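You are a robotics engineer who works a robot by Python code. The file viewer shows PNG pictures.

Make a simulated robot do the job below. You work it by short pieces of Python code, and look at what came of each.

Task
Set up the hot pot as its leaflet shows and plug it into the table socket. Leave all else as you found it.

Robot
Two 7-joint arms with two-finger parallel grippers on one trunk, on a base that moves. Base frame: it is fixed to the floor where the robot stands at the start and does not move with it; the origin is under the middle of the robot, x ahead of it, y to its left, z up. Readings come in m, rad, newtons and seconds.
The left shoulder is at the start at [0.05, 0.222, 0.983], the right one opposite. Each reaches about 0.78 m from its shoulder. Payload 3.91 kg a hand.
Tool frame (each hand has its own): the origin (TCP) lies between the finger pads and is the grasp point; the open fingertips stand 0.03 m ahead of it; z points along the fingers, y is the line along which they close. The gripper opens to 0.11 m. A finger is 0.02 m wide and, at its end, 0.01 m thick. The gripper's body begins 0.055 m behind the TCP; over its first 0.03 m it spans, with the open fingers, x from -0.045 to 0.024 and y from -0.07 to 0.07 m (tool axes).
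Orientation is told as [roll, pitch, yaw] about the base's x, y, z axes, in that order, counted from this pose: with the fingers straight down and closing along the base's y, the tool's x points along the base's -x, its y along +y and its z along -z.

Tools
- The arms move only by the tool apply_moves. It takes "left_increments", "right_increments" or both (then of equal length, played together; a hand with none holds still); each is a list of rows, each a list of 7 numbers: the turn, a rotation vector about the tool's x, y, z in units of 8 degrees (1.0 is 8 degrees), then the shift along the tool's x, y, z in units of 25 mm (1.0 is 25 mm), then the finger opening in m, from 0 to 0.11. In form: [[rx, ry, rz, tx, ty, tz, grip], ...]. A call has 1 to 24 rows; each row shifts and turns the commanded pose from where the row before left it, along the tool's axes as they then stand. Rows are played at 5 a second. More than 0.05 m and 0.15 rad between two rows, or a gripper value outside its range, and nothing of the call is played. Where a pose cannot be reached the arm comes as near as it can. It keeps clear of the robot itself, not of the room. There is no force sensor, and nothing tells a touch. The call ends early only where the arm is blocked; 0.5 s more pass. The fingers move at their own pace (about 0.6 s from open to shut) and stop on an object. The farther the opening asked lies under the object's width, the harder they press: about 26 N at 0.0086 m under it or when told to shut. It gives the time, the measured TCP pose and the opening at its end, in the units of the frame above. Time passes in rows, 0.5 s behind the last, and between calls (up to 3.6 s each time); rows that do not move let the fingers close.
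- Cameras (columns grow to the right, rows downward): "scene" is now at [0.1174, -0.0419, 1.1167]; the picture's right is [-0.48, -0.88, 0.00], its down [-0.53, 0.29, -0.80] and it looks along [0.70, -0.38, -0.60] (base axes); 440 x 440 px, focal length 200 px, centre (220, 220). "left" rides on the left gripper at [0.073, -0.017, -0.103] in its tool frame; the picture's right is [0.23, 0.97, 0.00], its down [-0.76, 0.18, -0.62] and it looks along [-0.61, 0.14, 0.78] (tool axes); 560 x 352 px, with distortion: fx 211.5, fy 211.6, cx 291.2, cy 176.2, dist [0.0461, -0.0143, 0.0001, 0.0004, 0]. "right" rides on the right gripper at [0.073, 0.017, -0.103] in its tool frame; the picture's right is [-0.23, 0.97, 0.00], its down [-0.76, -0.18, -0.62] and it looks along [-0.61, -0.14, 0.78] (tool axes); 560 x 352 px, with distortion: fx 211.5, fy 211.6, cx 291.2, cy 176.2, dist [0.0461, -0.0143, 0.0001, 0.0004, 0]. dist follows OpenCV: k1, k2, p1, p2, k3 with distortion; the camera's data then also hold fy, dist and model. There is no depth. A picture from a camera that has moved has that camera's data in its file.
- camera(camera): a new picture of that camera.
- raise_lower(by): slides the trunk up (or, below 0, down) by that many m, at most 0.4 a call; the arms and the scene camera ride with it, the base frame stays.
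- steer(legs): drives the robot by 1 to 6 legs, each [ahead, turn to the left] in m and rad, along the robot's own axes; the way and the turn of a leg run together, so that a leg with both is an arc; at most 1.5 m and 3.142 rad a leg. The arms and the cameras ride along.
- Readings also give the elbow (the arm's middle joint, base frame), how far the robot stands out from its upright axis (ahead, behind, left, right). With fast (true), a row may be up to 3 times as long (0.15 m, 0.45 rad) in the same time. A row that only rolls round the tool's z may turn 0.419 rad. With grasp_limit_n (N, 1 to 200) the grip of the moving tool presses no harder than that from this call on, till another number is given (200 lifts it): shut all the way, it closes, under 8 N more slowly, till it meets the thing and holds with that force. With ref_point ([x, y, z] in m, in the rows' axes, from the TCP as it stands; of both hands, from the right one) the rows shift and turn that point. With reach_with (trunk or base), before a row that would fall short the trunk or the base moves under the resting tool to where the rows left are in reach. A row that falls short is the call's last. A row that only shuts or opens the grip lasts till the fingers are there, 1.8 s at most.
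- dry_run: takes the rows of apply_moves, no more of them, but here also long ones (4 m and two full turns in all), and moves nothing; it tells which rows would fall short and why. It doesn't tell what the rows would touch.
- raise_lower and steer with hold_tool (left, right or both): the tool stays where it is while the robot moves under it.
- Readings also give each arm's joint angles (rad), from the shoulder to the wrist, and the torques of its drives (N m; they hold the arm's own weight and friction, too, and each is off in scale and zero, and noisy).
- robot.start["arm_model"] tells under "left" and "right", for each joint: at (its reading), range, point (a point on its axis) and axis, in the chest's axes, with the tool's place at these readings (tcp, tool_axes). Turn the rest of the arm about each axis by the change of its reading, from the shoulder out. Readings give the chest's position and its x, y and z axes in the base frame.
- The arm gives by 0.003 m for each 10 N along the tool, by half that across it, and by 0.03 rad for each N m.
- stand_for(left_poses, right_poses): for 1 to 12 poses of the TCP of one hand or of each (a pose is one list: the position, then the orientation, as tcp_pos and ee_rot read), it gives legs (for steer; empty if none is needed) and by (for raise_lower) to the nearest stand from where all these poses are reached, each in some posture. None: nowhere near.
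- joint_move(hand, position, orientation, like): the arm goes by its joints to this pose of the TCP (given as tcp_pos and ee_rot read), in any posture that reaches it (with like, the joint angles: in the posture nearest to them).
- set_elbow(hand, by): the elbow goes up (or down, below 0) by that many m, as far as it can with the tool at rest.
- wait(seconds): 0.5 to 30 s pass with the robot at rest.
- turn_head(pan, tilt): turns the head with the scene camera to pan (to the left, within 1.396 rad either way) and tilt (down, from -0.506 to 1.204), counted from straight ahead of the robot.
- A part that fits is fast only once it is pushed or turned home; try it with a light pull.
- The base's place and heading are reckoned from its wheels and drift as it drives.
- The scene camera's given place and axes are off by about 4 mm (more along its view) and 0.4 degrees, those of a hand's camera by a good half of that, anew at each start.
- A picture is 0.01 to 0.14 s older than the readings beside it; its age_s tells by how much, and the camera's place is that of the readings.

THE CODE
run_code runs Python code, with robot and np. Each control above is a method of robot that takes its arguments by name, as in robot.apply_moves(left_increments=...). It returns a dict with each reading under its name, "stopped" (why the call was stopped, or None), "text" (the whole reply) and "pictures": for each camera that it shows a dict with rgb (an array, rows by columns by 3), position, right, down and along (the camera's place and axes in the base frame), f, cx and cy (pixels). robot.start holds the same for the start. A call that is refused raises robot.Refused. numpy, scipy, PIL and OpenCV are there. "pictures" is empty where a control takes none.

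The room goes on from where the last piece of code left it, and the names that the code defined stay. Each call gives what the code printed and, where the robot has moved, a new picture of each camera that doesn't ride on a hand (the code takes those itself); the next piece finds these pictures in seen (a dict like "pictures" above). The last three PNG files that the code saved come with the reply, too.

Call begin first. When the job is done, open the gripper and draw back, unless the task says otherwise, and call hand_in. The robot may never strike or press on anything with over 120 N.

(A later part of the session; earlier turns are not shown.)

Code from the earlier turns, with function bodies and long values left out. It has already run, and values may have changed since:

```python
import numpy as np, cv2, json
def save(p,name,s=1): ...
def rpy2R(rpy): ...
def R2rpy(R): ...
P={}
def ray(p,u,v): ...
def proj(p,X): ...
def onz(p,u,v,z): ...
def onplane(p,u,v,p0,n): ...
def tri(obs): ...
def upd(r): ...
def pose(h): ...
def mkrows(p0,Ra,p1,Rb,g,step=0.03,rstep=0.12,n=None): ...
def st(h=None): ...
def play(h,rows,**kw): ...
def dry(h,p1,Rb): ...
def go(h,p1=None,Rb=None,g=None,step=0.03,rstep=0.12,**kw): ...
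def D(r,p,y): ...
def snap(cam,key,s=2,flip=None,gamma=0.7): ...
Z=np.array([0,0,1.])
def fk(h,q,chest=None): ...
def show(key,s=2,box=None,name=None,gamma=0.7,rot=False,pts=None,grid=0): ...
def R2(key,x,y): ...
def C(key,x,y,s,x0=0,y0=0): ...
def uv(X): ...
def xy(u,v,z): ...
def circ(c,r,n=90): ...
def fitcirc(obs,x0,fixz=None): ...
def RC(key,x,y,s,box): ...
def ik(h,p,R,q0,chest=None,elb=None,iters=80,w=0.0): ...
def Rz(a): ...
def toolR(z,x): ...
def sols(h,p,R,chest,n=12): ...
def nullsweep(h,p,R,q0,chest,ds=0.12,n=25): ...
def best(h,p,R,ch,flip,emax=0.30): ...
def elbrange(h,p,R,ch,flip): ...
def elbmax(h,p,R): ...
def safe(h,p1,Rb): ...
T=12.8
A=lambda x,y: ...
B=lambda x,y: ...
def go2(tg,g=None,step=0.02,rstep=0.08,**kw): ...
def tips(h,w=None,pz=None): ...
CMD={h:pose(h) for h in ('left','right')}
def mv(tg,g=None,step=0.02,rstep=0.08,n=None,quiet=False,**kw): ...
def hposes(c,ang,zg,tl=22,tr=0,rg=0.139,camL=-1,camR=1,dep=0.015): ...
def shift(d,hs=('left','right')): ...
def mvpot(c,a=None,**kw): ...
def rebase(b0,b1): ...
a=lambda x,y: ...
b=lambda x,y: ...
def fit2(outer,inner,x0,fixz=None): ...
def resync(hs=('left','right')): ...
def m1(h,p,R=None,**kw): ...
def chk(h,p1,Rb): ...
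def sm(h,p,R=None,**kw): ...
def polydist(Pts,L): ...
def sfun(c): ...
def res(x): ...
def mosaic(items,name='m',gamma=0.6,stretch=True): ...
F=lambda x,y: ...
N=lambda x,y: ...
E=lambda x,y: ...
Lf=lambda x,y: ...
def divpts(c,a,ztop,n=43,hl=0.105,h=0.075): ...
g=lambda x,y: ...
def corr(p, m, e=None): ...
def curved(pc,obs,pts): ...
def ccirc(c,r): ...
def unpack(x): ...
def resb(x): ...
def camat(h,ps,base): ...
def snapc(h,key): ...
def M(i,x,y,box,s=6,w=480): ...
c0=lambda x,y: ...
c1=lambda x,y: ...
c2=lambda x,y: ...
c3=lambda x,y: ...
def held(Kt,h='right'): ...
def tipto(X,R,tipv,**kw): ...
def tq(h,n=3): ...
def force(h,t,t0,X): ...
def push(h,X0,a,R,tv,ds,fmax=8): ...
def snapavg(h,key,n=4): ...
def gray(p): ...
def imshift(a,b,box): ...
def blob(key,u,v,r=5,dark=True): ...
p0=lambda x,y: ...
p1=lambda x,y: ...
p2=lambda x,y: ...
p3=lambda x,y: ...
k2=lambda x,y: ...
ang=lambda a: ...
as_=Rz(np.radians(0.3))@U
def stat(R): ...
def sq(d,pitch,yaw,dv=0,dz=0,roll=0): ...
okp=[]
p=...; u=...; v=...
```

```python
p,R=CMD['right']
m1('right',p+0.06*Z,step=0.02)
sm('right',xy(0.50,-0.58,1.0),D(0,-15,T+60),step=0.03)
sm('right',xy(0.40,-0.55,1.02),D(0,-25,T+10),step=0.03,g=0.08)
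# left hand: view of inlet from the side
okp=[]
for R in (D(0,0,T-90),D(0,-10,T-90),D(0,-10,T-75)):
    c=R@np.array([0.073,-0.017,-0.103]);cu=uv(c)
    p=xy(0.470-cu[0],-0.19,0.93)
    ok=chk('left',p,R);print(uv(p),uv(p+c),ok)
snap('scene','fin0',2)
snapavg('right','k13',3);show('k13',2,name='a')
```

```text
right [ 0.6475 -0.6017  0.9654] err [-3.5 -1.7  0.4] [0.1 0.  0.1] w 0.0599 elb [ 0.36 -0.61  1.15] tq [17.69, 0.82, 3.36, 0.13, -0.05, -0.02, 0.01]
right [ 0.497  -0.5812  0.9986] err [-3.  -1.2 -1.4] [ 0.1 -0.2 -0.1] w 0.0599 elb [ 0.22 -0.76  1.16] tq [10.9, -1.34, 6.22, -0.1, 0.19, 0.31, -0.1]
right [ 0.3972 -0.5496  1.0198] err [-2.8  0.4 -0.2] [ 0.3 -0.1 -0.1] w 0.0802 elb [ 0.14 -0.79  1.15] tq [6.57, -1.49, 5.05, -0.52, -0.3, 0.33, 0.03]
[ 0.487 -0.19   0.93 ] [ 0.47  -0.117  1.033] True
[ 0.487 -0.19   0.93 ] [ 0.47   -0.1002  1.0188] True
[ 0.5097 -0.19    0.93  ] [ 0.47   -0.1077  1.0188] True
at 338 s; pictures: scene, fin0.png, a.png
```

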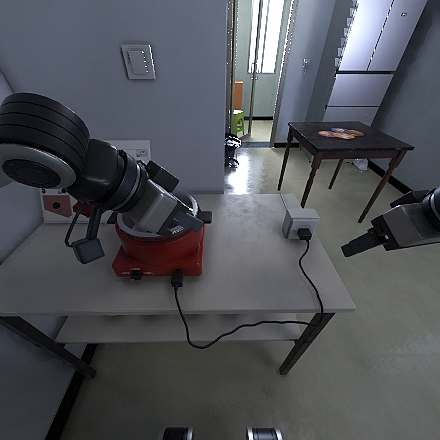

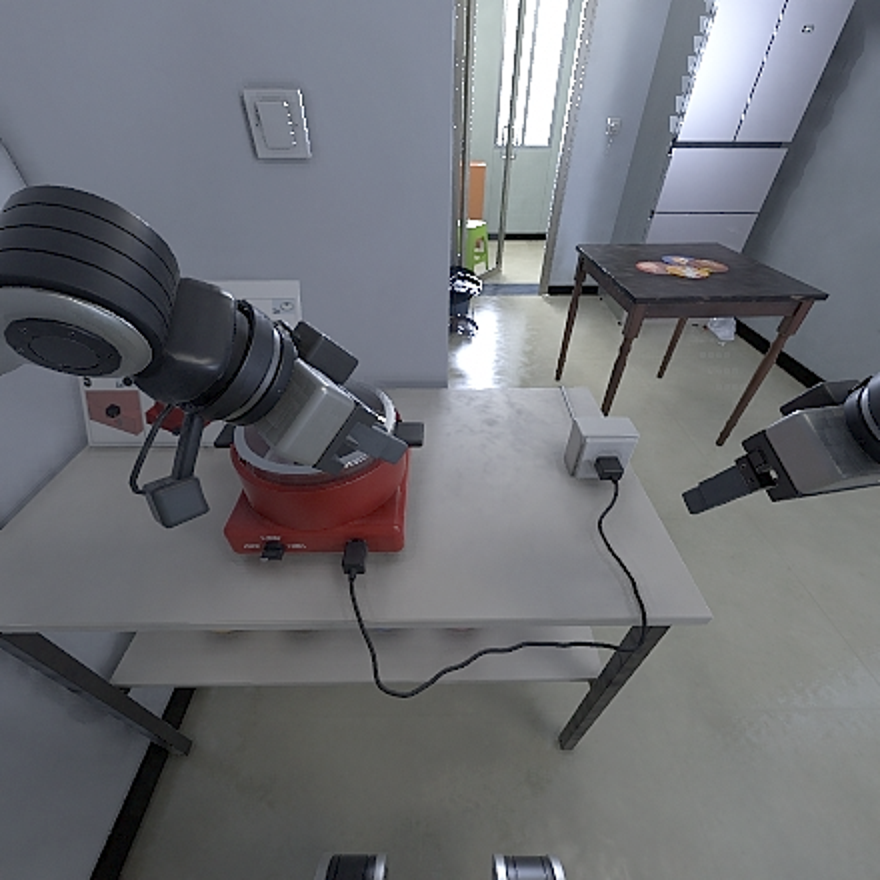

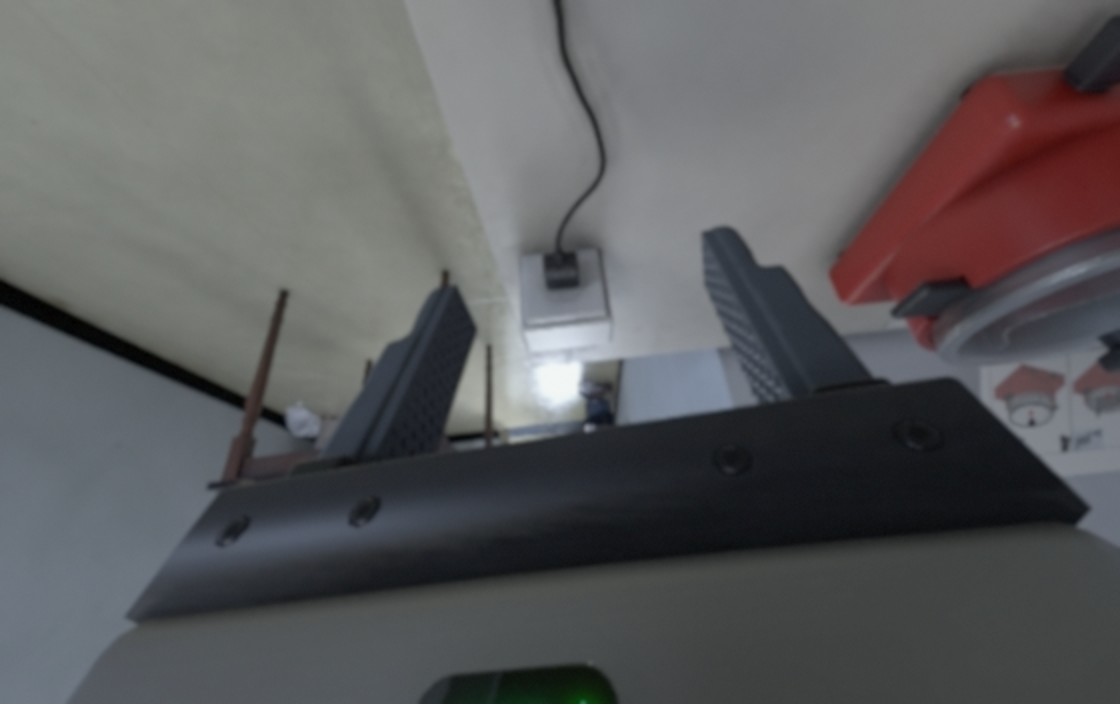

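```python
sm('left',xy(0.38,-0.02,1.08),D(0,-40,T-20),step=0.03,g=0.08)
R=D(0,-20,T+90);c=uv(R@np.array([0.073,0.017,-0.103]))
p=xy(0.497-c[0],-0.29,0.86)
print(uv(p),uv(p)+c,chk('right',p+0.08*Z,R))
sm('right',xy(0.47,-0.42,0.97),D(0,-20,T+70),step=0.03,g=0.06)
sm('right',xy(0.497-c[0],-0.33,0.88),R,step=0.02)
snapavg('right','k14',6);print(uv(P['k14m']['position']))
show('k14',2,name='a')
u,v=proj(P['k14m'],[xy(0.49,-0.165,0.80)])[0];u=int(u);v=int(v)
mosaic([('k14',(u-60,max(v-55,0),u+60,v+55),8,None)],'b')
snap('scene','fin1',2)
```

```text
NOT OK left left hand would fall short: row 10, 12 (row 10: joint 4 at its end (1 is at the shoulder); short by 0.007 m and 0.017 rad; the last pose is in reach with the trunk moved by -0.05 m; with reach_with the robot looks for a place from which the rows are in reach) 0.243
Traceback (most recent call last):
  File "code113", line 1, in <module>
    sm('left',xy(0.38,-0.02,1.08),D(0,-40,T-20),step=0.03,g=0.08)
    ~~^^^^^^^^^^^^^^^^^^^^^^^^^^^^^^^^^^^^^^^^^^^^^^^^^^^^^^^^^^^
  File "code44", line 19, in sm
    assert chk(h,p,R)
           ~~~^^^^^^^
AssertionError
at 338 s; pictures: scene
```

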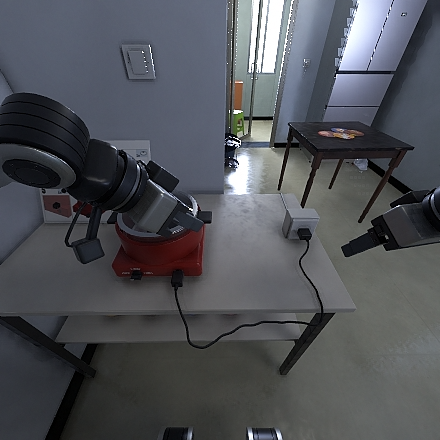

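```python
for p,R in ((xy(0.42,0.03,1.06),D(0,-25,T-20)),(xy(0.42,0.06,1.04),D(0,-20,T-15)),(xy(0.40,0.08,1.02),D(0,-15,T-15)),(xy(0.44,0.08,1.06),D(0,-30,T-15))):
    print(uv(p),chk('left',p,R),elbmax('left',p,R))
```

```text
[0.42 0.03 1.06] True (0.239, 0.295)
[0.42 0.06 1.04] True (0.24, 0.31)
[0.4  0.08 1.02] True (0.242, 0.31)
[0.44 0.08 1.06] True (0.243, 0.317)
at 338 s; pictures: scene
```

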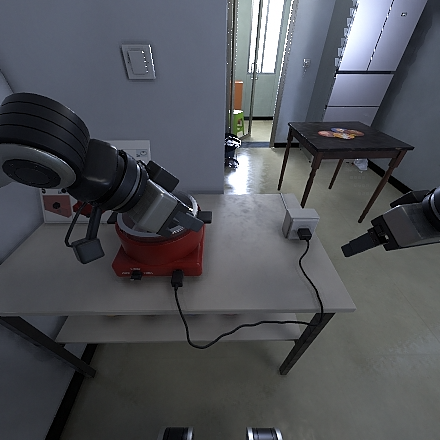

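```python
sm('left',xy(0.42,0.06,1.04),D(0,-20,T-15),step=0.025,g=0.08)
R=D(0,-20,T+90);c=uv(R@np.array([0.073,0.017,-0.103]))
sm('right',xy(0.47,-0.42,0.97),D(0,-20,T+70),step=0.03,g=0.06)
sm('right',xy(0.497-c[0],-0.33,0.88),R,step=0.02)
snapavg('right','k14',6);print(uv(P['k14m']['position']))
show('k14',2,name='a')
u,v=proj(P['k14m'],[xy(0.49,-0.165,0.80)])[0];u=int(u);v=int(v)
mosaic([('k14',(u-60,max(v-55,0),u+60,v+55),8,None)],'b')
snap('scene','fin1',2); show('fin1',5,(20,125,240,300),name='fin1')
```

```text
left [0.4187 0.06   1.0398] err [-1.3  0.  -0.2] [-0.3 -0.2 -0.2] w 0.0796 elb [0.13 0.24 1.15] tq [5.95, -1.91, 4.09, -0.83, -0.08, 0.15, 0.05]
right [ 0.4668 -0.4201  0.9684] err [-3.2 -0.1 -1.6] [ 0.1  0.  -0.4] w 0.0601 elb [ 0.28 -0.72  1.15] tq [12.07, 0.56, 6.54, 0.38, 0.01, 0.46, -0.05]
right [ 0.5125 -0.331   0.8792] err [-1.5 -1.  -0.8] [-0.1  0.2 -0.2] w 0.0601 elb [ 0.35 -0.63  1.1 ] tq [14.32, 0.1, 6.65, 1.4, 0.15, 0.3, -0.08]
[ 0.4944 -0.4335  0.9508]
at 345 s; pictures: scene, a.png, b.png, fin1.png
```

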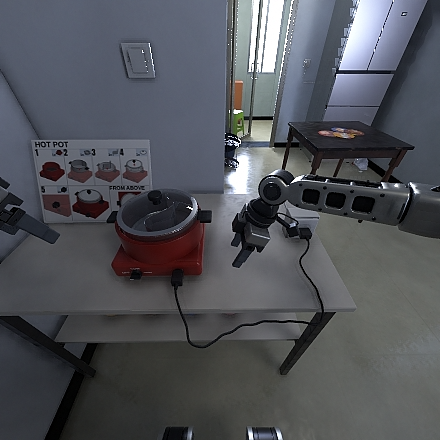

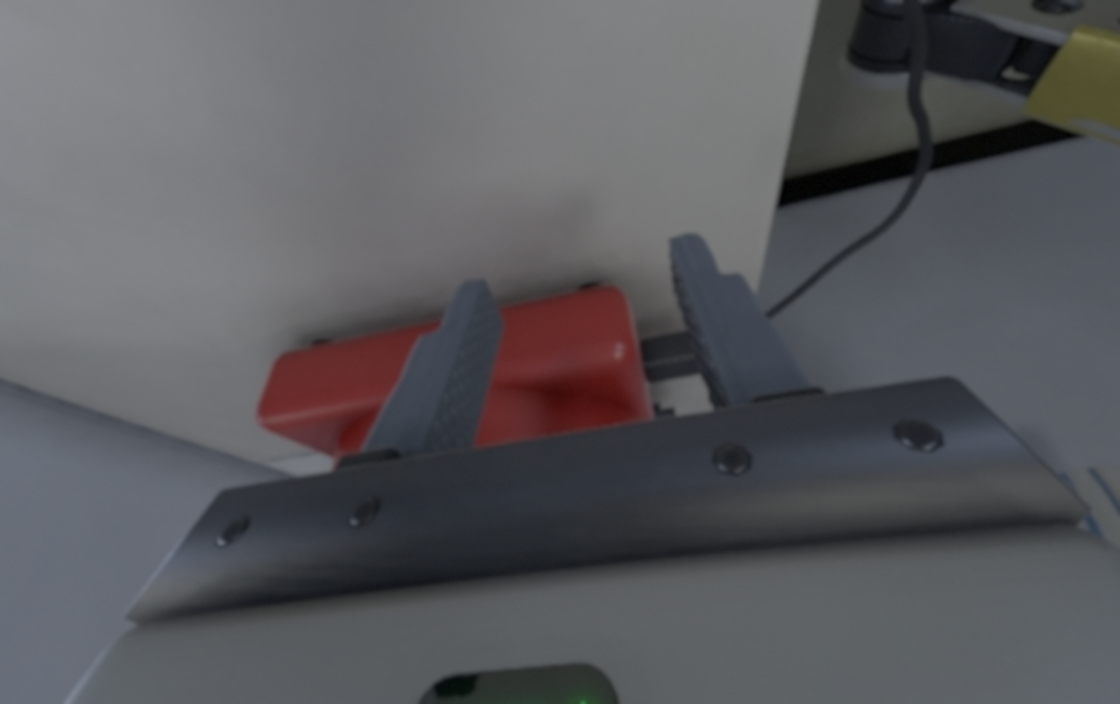

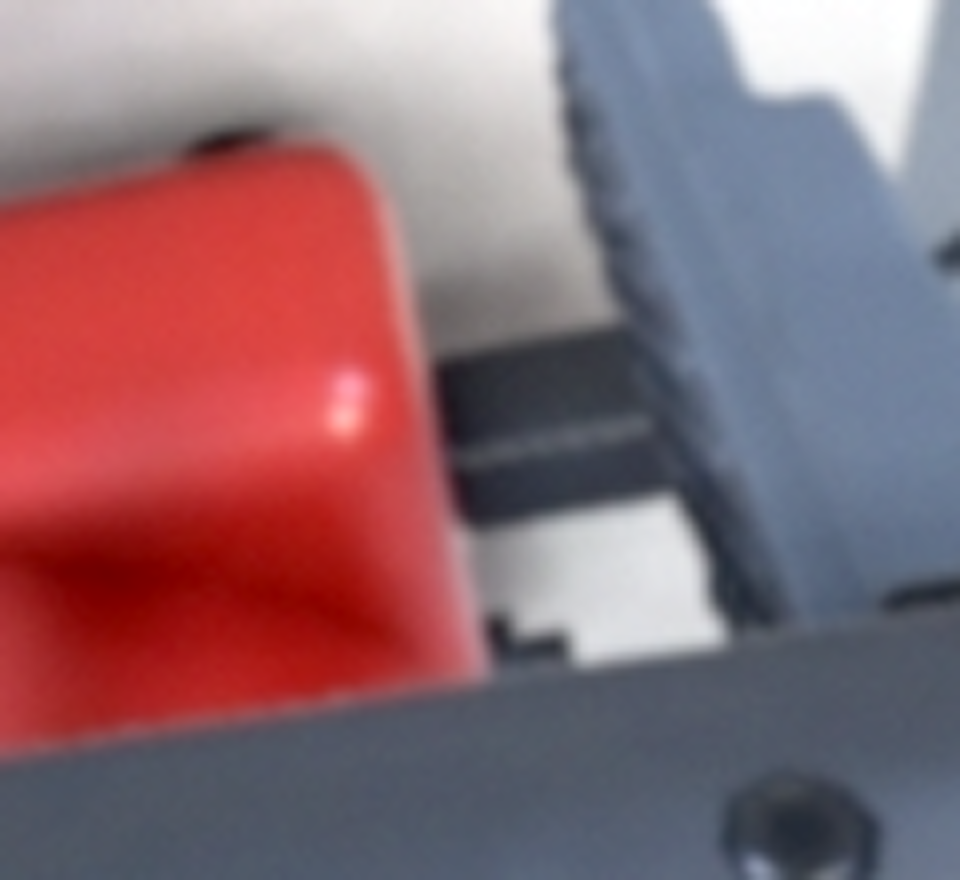

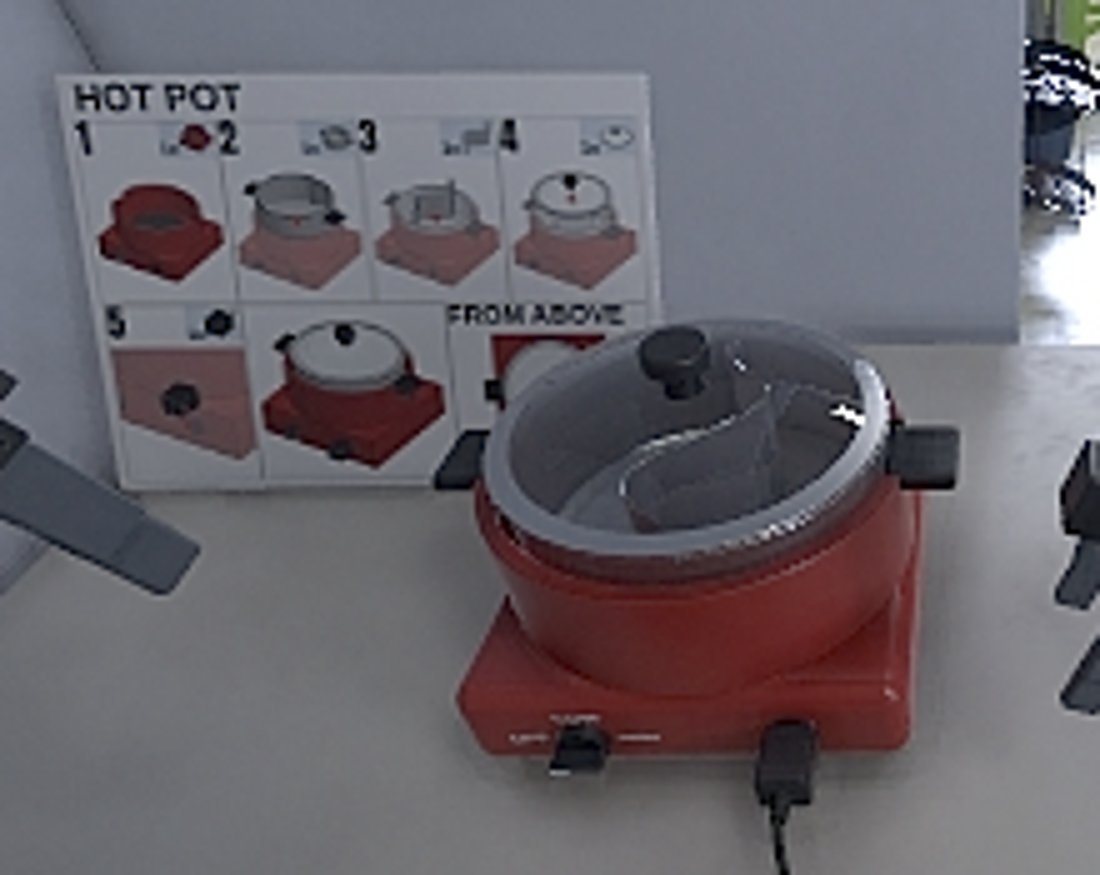

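```python
p,R=CMD['right']
sm('right',xy(0.47,-0.42,0.99),D(0,-20,T+70),step=0.025)
sm('right',xy(0.38,-0.58,1.03),D(0,-25,T+10),step=0.03,g=0.10)
upd(robot.wait(seconds=3))
snap('scene','fin2',2)
P['start0']=robot.start['pictures']['scene'];show('start0',2)
st()
```

```text
right [ 0.4678 -0.421   0.9889] err [-2.2 -1.  -1.1] [ 0.3 -0.2 -0.2] w 0.0601 elb [ 0.28 -0.72  1.15] tq [11.55, -0.17, 5.95, -0.19, 0.1, 0.29, -0.1]
right [ 0.3779 -0.5793  1.0318] err [-2.1  0.7  1.8] [ 0.1  0.1 -0.4] w 0.1001 elb [ 0.1  -0.8   1.14] tq [5.59, -1.62, 4.67, -0.73, -0.32, 0.25, 0.0]
left pos [0.3972 0.1509 1.0387] rpy [ -0.3 -20.2  -2.5] w 0.0796 q [1.859, 1.511, -1.566, 2.171, 1.611, -1.478, 0.421] tq [6.51, -1.12, 4.34, -0.71, -0.07, 0.18, -0.02] elb [0.072, 0.2642, 1.1491]
right pos [ 0.4972 -0.4809  1.0317] rpy [  0.1 -24.9  22.5] w 0.1001 q [1.735, 1.555, -1.438, 2.414, 1.522, -1.429, 0.689] tq [5.42, -1.05, 4.94, -0.43, -0.22, 0.36, -0.04] elb [0.277, -0.7567, 1.144]
t 353.1 stopped None chest [0.0946, -0.2604, 1.1366] base [0.0978, -0.2615, 0.207]
at 353 s; pictures: scene, fin2.png, start0.png
```

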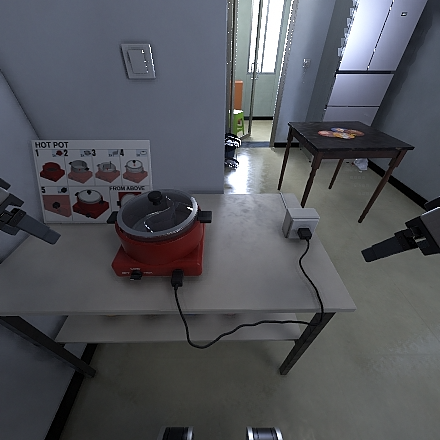

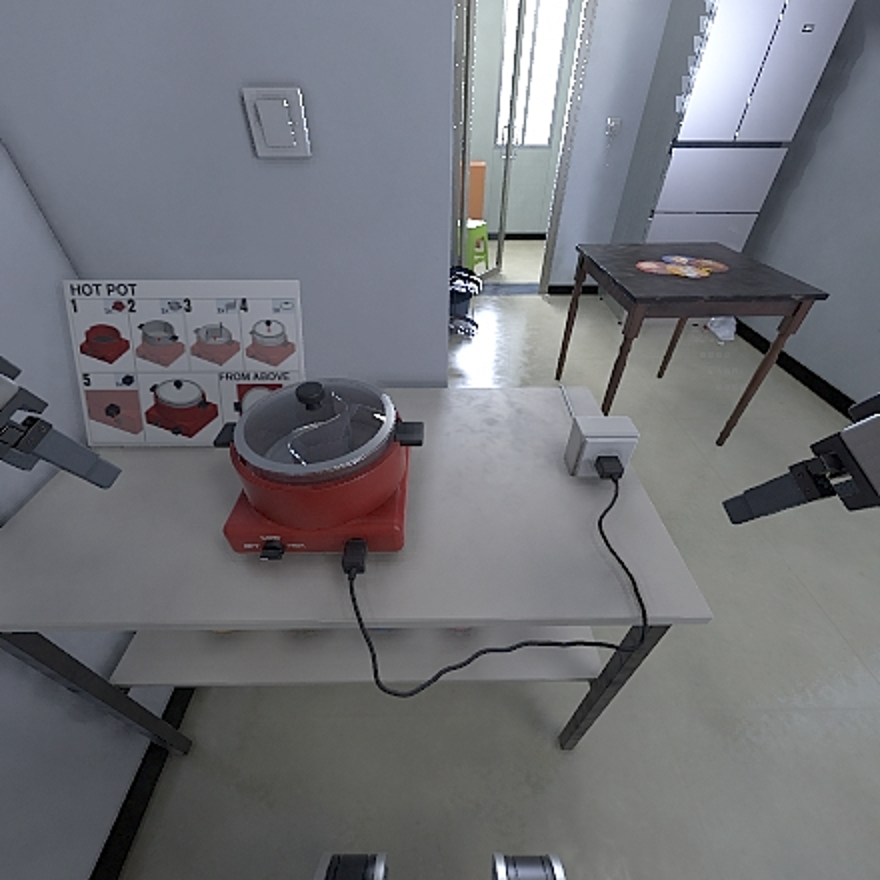

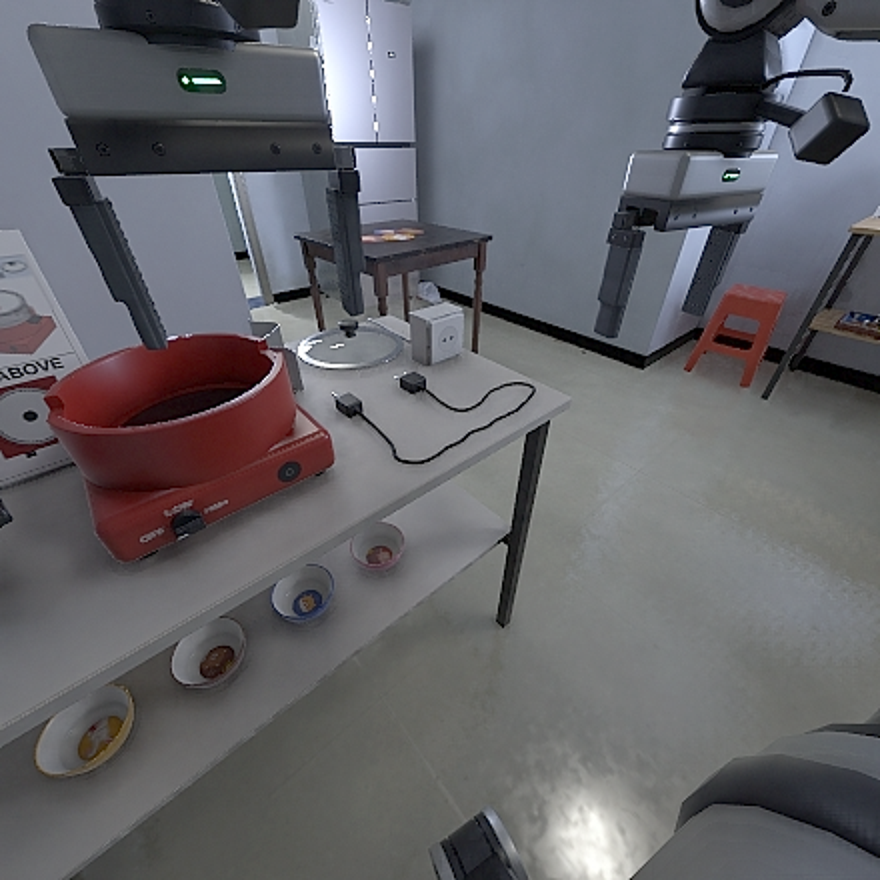

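Request:
hand_in()

```text
Handed in.
```

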